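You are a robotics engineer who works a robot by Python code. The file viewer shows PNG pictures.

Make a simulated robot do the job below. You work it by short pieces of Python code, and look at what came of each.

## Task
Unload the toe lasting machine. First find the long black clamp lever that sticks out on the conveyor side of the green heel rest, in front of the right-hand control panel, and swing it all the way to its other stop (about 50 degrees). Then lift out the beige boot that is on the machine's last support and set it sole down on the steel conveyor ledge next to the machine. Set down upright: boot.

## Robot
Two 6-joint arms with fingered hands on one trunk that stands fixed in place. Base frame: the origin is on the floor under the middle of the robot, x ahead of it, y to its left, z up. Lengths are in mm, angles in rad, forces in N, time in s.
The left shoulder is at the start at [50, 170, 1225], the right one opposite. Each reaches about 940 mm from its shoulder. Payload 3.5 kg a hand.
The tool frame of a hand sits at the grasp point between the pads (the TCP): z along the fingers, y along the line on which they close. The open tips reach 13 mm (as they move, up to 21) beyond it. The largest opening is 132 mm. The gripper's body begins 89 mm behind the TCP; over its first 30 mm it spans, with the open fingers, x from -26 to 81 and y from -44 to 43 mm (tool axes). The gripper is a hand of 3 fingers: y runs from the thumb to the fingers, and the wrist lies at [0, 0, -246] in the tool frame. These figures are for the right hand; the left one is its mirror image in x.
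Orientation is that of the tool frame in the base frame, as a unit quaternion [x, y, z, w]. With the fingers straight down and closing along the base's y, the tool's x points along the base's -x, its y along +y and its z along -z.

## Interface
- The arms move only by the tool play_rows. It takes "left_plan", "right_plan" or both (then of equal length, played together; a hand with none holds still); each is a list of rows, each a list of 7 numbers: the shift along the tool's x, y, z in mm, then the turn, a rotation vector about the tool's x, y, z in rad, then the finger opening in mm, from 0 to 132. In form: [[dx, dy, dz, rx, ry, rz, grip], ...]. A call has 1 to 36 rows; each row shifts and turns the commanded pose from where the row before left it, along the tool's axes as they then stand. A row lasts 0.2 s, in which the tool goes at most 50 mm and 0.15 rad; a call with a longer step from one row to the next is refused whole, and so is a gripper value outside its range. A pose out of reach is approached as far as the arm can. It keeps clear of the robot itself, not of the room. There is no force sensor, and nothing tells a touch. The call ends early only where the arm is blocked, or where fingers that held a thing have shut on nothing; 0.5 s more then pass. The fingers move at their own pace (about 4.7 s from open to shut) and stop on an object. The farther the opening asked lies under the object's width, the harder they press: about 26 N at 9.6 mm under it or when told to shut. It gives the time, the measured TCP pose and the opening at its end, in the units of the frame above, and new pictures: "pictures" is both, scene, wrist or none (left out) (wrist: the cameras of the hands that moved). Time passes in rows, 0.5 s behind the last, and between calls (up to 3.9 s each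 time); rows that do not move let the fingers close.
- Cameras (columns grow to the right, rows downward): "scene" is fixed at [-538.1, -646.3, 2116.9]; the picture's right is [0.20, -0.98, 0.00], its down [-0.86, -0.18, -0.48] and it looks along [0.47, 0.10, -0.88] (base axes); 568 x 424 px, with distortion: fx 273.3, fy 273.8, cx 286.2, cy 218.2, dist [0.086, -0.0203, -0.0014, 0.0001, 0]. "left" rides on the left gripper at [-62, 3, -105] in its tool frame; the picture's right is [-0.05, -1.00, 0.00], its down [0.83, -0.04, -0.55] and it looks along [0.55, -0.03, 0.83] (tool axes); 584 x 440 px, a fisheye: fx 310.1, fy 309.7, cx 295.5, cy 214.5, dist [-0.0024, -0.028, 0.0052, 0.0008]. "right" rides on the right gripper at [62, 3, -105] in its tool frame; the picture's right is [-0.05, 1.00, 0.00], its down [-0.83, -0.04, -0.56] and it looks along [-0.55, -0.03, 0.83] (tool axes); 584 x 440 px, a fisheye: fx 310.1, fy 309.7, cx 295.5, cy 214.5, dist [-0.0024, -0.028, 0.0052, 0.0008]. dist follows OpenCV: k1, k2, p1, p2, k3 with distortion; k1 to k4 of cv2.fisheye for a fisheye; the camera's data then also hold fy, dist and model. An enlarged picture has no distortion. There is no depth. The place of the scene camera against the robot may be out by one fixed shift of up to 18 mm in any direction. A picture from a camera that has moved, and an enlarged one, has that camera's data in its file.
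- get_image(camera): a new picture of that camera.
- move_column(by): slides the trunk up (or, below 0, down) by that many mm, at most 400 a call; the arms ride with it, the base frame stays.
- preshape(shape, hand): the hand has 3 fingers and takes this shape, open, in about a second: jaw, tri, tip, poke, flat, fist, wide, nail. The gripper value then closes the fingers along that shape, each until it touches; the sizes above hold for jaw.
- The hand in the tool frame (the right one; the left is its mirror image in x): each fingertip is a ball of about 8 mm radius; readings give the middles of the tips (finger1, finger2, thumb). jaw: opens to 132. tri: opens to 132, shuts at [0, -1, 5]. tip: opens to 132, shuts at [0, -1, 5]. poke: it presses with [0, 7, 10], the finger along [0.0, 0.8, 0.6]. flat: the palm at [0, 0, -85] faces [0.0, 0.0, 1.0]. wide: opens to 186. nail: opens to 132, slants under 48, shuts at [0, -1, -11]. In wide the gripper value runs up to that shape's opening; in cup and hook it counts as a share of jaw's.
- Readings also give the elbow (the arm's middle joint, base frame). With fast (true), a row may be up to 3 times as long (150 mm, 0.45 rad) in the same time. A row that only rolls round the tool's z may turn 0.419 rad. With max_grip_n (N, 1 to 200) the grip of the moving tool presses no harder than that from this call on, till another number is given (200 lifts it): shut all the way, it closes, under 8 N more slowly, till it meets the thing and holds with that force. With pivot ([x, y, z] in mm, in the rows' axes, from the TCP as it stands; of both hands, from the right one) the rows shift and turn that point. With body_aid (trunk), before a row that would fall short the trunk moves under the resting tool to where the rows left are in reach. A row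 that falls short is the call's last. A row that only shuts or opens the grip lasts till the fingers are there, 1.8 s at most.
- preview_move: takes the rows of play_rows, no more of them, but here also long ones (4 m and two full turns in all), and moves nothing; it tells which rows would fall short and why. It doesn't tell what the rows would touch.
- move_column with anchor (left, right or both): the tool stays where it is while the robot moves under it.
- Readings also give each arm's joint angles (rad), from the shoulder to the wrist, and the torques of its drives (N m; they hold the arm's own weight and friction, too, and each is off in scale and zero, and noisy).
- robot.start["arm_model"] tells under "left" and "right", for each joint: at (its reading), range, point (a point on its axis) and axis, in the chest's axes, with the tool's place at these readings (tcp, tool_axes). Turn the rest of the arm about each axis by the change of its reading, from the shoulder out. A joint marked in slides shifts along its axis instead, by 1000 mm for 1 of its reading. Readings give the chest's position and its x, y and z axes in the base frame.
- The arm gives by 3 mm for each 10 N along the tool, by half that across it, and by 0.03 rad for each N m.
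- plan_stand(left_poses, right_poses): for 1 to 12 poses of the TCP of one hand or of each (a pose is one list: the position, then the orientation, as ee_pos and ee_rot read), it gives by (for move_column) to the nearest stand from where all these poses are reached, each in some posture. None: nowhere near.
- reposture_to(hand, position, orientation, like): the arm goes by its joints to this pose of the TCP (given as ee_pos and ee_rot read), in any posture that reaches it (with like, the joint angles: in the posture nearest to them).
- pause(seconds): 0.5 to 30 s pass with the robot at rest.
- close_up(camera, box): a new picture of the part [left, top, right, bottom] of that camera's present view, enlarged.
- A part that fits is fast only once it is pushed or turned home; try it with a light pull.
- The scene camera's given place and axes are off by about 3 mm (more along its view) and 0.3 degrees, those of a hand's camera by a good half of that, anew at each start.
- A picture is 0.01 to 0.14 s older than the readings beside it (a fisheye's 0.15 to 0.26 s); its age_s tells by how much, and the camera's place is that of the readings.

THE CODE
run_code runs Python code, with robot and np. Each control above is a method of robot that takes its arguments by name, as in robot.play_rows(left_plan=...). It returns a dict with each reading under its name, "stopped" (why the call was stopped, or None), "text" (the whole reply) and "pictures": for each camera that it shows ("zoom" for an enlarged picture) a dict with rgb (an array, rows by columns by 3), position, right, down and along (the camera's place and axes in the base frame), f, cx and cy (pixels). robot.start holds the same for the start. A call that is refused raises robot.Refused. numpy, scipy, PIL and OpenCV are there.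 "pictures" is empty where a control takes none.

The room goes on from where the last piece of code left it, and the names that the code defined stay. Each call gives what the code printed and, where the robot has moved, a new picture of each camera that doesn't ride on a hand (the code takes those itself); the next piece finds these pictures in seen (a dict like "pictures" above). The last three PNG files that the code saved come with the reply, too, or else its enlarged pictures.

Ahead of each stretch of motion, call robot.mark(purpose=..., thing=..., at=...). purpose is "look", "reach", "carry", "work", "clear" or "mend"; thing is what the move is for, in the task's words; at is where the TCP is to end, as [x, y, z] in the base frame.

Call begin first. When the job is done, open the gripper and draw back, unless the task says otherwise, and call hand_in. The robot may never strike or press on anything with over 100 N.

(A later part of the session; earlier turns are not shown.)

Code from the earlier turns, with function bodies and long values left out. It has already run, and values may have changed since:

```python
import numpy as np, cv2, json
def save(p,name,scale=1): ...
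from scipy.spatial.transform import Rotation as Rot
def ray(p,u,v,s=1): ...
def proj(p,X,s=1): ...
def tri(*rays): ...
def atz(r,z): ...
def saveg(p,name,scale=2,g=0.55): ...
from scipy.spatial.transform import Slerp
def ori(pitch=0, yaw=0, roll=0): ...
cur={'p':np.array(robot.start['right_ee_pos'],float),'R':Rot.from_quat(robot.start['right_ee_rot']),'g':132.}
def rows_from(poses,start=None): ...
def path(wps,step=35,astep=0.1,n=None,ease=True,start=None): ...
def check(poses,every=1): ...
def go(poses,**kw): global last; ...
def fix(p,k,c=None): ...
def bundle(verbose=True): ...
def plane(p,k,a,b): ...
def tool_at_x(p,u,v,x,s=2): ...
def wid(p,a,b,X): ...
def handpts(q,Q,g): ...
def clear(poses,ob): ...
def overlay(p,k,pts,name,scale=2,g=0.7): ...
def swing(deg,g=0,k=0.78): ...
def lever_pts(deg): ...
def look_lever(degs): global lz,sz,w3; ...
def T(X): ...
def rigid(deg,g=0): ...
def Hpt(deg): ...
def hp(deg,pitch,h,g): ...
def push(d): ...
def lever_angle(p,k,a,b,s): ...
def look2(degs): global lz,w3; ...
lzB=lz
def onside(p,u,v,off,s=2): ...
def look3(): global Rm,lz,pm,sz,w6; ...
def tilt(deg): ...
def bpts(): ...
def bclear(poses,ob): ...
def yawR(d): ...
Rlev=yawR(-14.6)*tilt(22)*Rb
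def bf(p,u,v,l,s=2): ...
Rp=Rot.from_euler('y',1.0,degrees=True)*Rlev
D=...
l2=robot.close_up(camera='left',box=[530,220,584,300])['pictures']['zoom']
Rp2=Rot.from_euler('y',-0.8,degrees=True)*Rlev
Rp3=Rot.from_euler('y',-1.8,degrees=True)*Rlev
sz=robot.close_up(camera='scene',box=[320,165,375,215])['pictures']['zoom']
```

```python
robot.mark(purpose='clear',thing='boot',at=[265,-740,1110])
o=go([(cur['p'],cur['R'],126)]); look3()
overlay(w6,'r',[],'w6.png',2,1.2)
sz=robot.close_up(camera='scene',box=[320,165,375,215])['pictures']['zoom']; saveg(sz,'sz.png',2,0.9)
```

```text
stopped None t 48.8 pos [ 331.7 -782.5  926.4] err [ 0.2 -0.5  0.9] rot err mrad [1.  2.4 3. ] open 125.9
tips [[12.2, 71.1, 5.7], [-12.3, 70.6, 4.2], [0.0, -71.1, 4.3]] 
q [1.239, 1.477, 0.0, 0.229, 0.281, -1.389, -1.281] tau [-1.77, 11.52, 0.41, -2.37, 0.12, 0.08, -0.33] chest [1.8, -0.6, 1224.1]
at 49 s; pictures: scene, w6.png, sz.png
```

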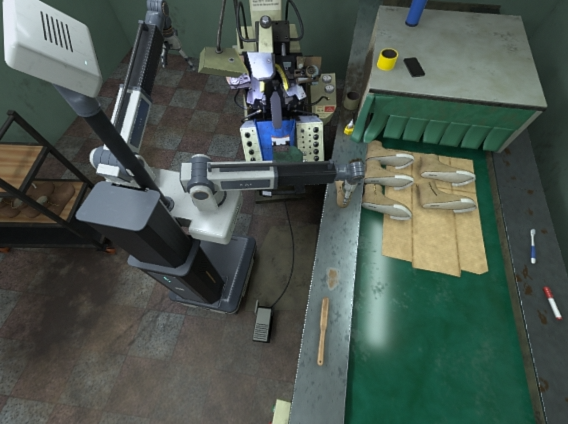

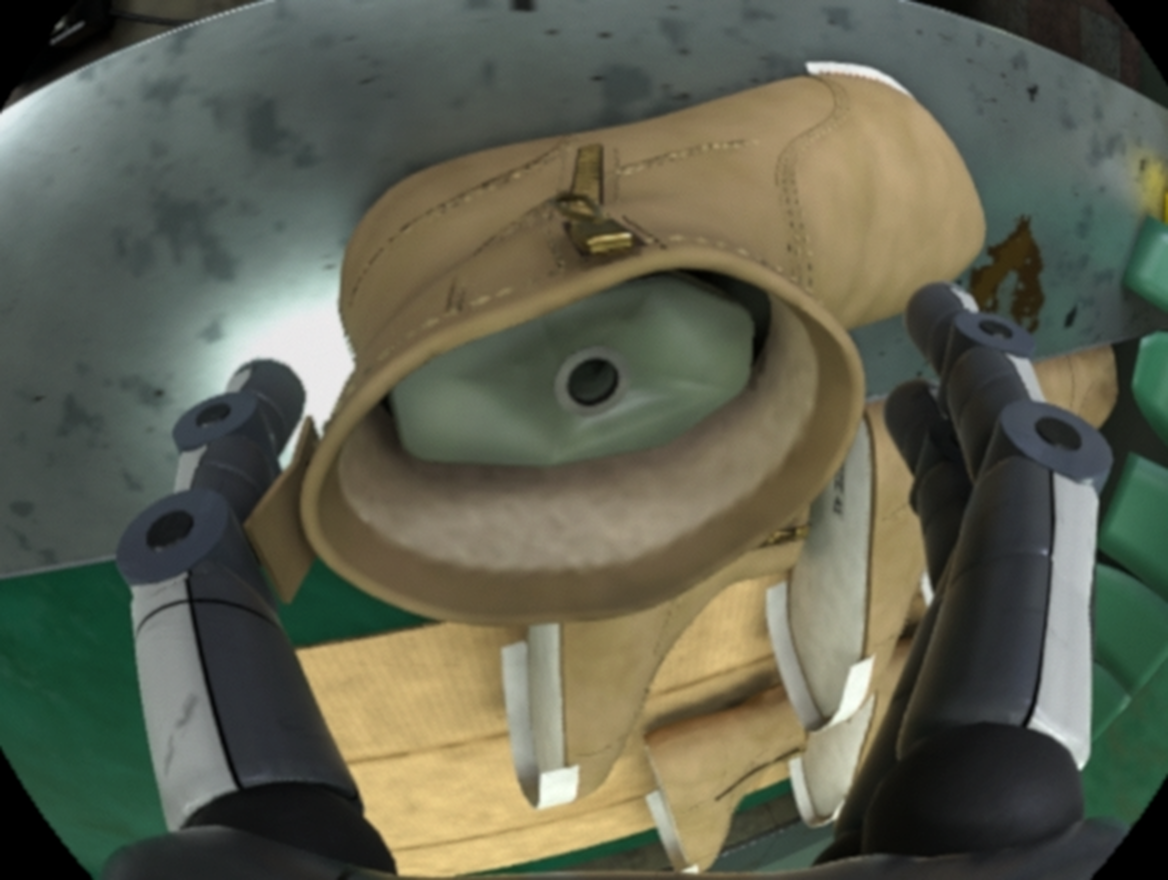

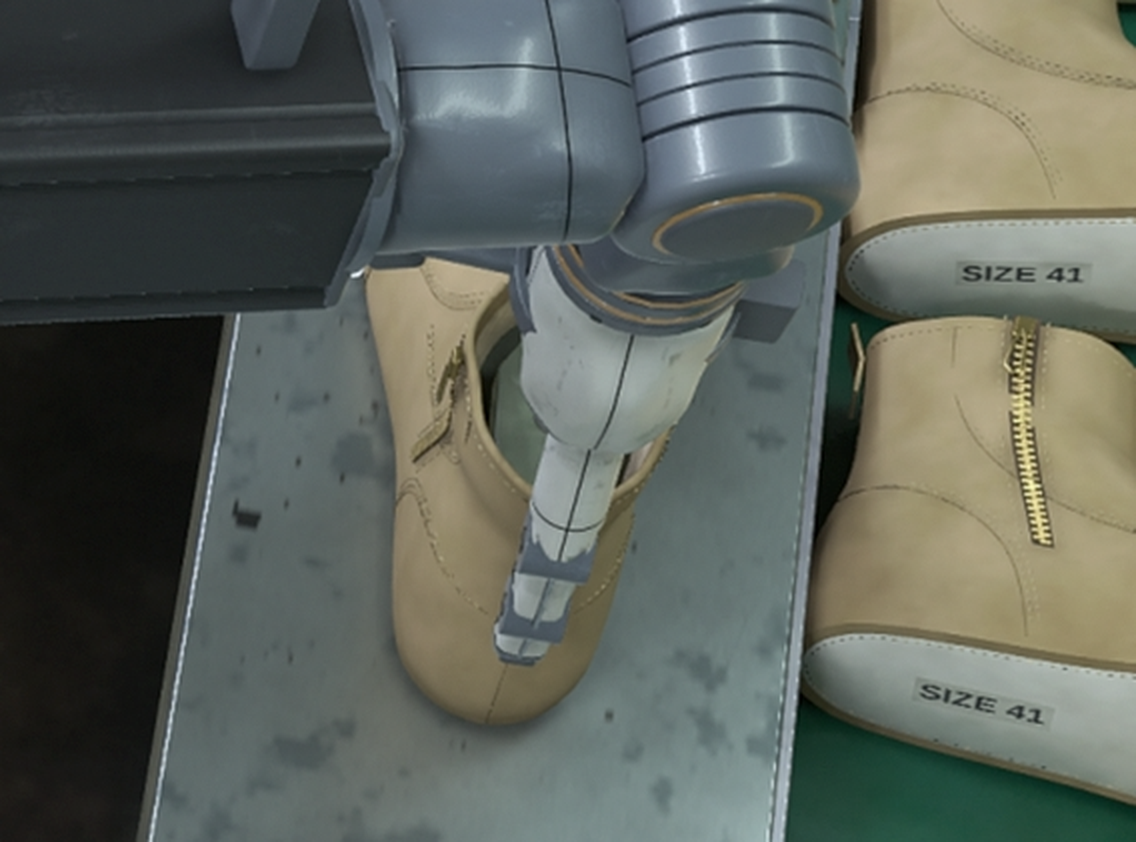

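```python
zt_=cur['R'].apply([0,0,1])
E=path([(cur['p']-40*zt_,cur['R'],132),(cur['p']-85*zt_,cur['R'],132),([225,-730,1120],cur['R'],132)],step=28)
check(E,3)
t=robot.preview_move(right_plan=rows_from(E))['text']; print(t)
if t.startswith('every row'):
    robot.mark(purpose='clear',thing='boot',at=[225,-730,1120])
    o=go(E); look3()
    overlay(w6,'r',[],'w6.png',2,1.0)
    sz=robot.close_up(camera='scene',box=[280,80,420,260])['pictures']['zoom']; saveg(sz,'sz.png',2,1)
    s2=robot.close_up(camera='scene',box=[258,133,338,193])['pictures']['zoom']; saveg(s2,'s2.png',2,0.8)
```

```text
[ 327.6 -782.   938.3] wrist [ 256.5 -782.  1173.8] r 648 pitch -4 yaw -71 wp 1.40 g 128
[ 309.4 -782.  1000.4] wrist [ 238.3 -782.  1235.9] r 641 pitch 1 yaw -73 wp 1.50 g 132
[ 275.  -768.7 1065.8] wrist [ 203.9 -768.7 1301.3] r 623 pitch 7 yaw -75 wp 1.62 g 132
[ 234.8 -738.  1111.7] wrist [ 163.7 -738.  1347.2] r 592 pitch 12 yaw -79 wp 1.71 g 132
every row is in reach
right fingertips at the last pose, as now bent (base frame): [[295.0, -718.0, 1136.0], [294.0, -742.0, 1137.0], [157.0, -730.0, 1096.0]]
stopped None t 51.3 pos [ 225.8 -729.1 1120.7] err [0.8 0.9 0.7] rot err mrad [ 0.8 -0.6  4.4] open 131.3
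tips [[11.9, 74.0, 5.4], [-12.2, 74.1, 4.9], [0.0, -75.1, 3.5]] 
q [1.389, 1.801, 0.0, 0.162, 0.293, -1.74, -1.335] tau [-1.92, 10.19, 0.29, 8.28, 0.07, -0.05, -0.31] chest [1.6, -0.5, 1224.0]
at 51 s; pictures: scene, w6.png, sz.png, s2.png
```

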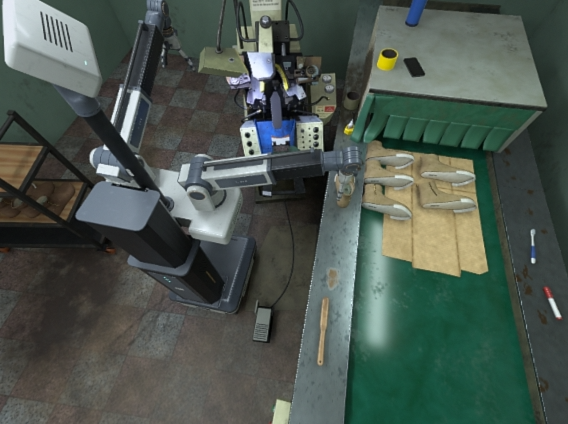

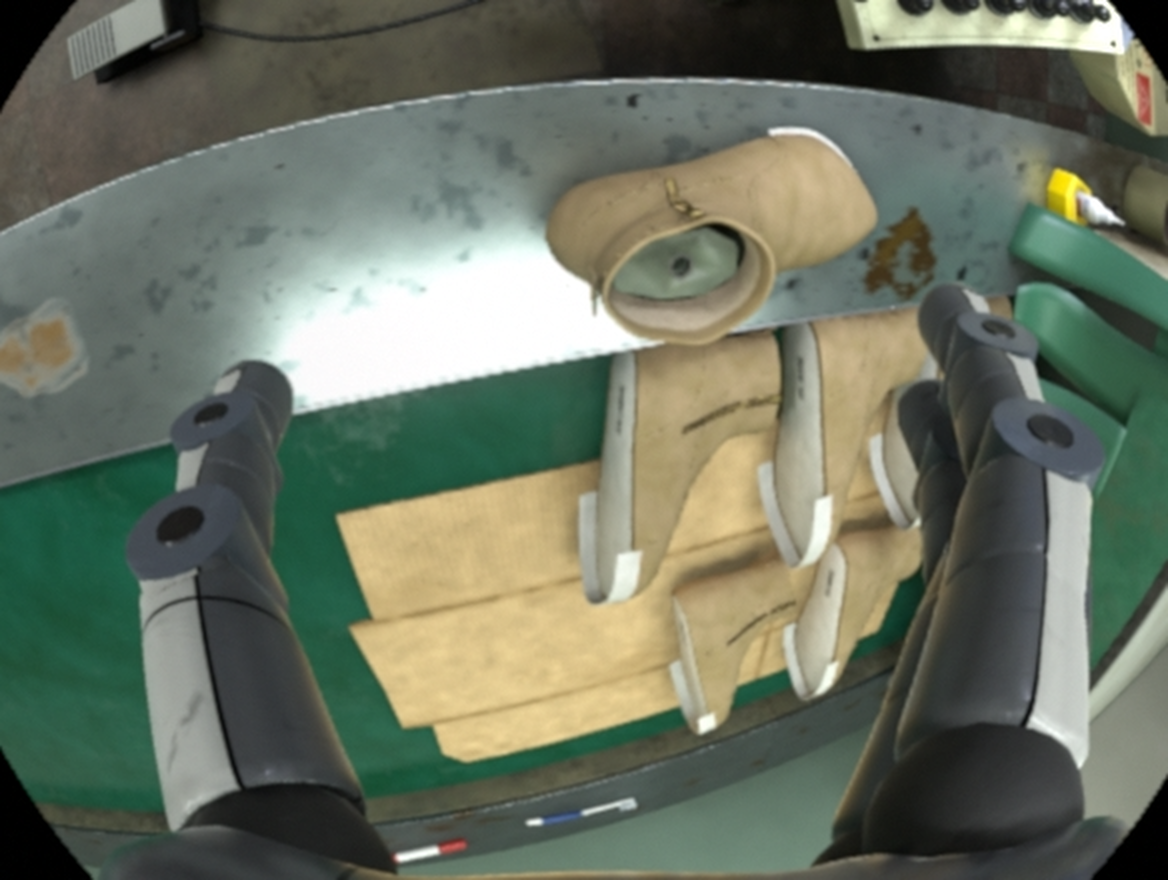

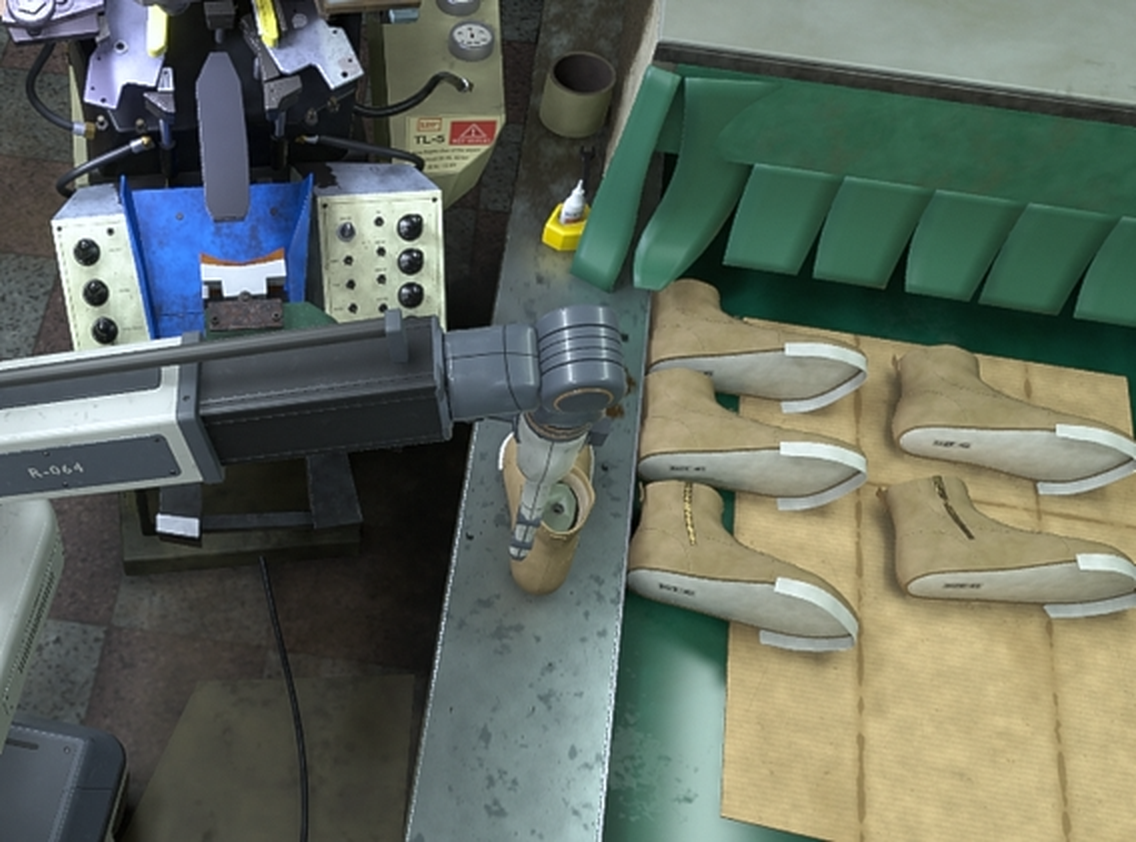

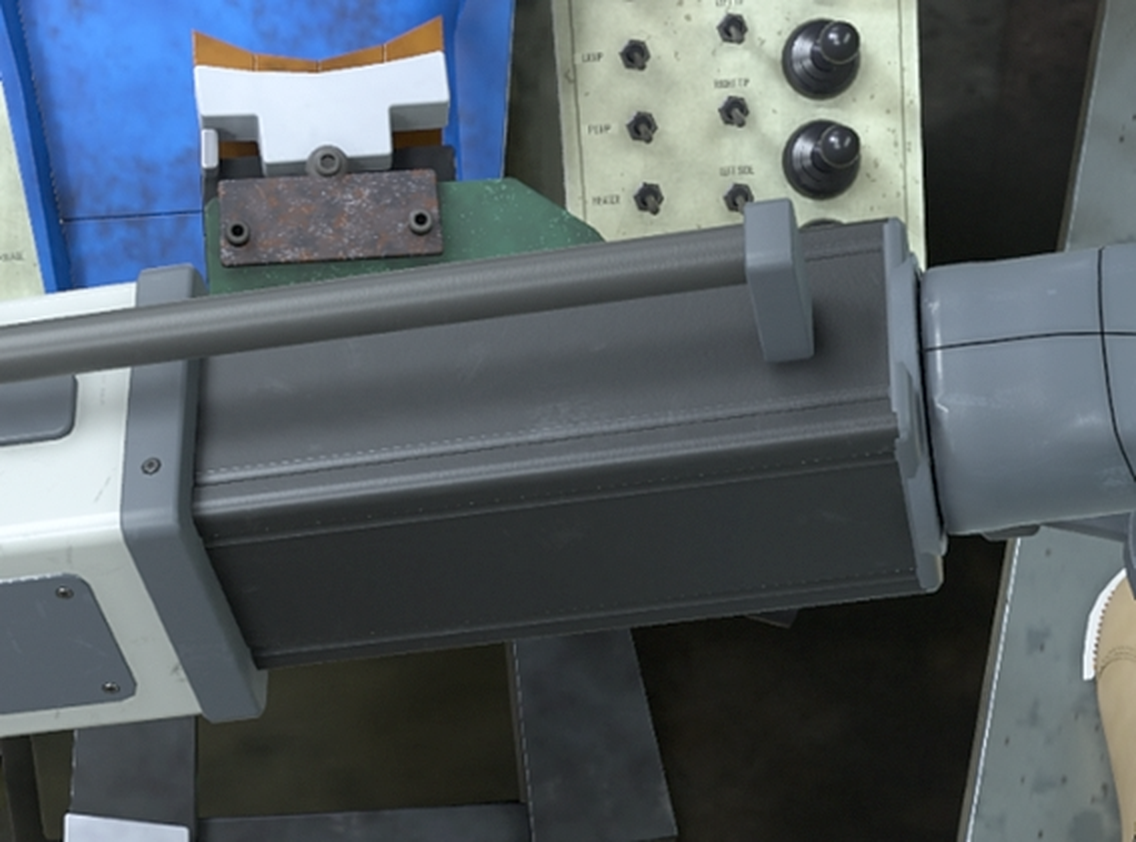

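```python
lz=robot.close_up(camera='left',box=[545,172,584,215])['pictures']['zoom']
a=np.concatenate([lzB['rgb'],lz['rgb']],1); saveg({'rgb':a},'cmp.png',1,0.6)
```

```text
at 51 s; pictures: cmp.png
```

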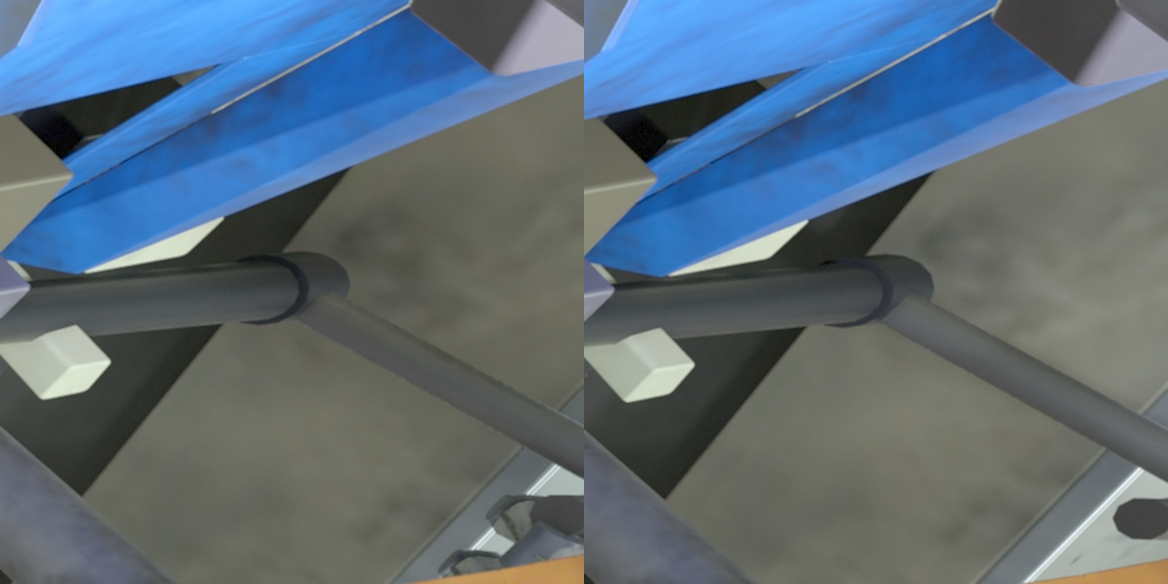

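Request:
hand_in()

```text
Handed in.
```

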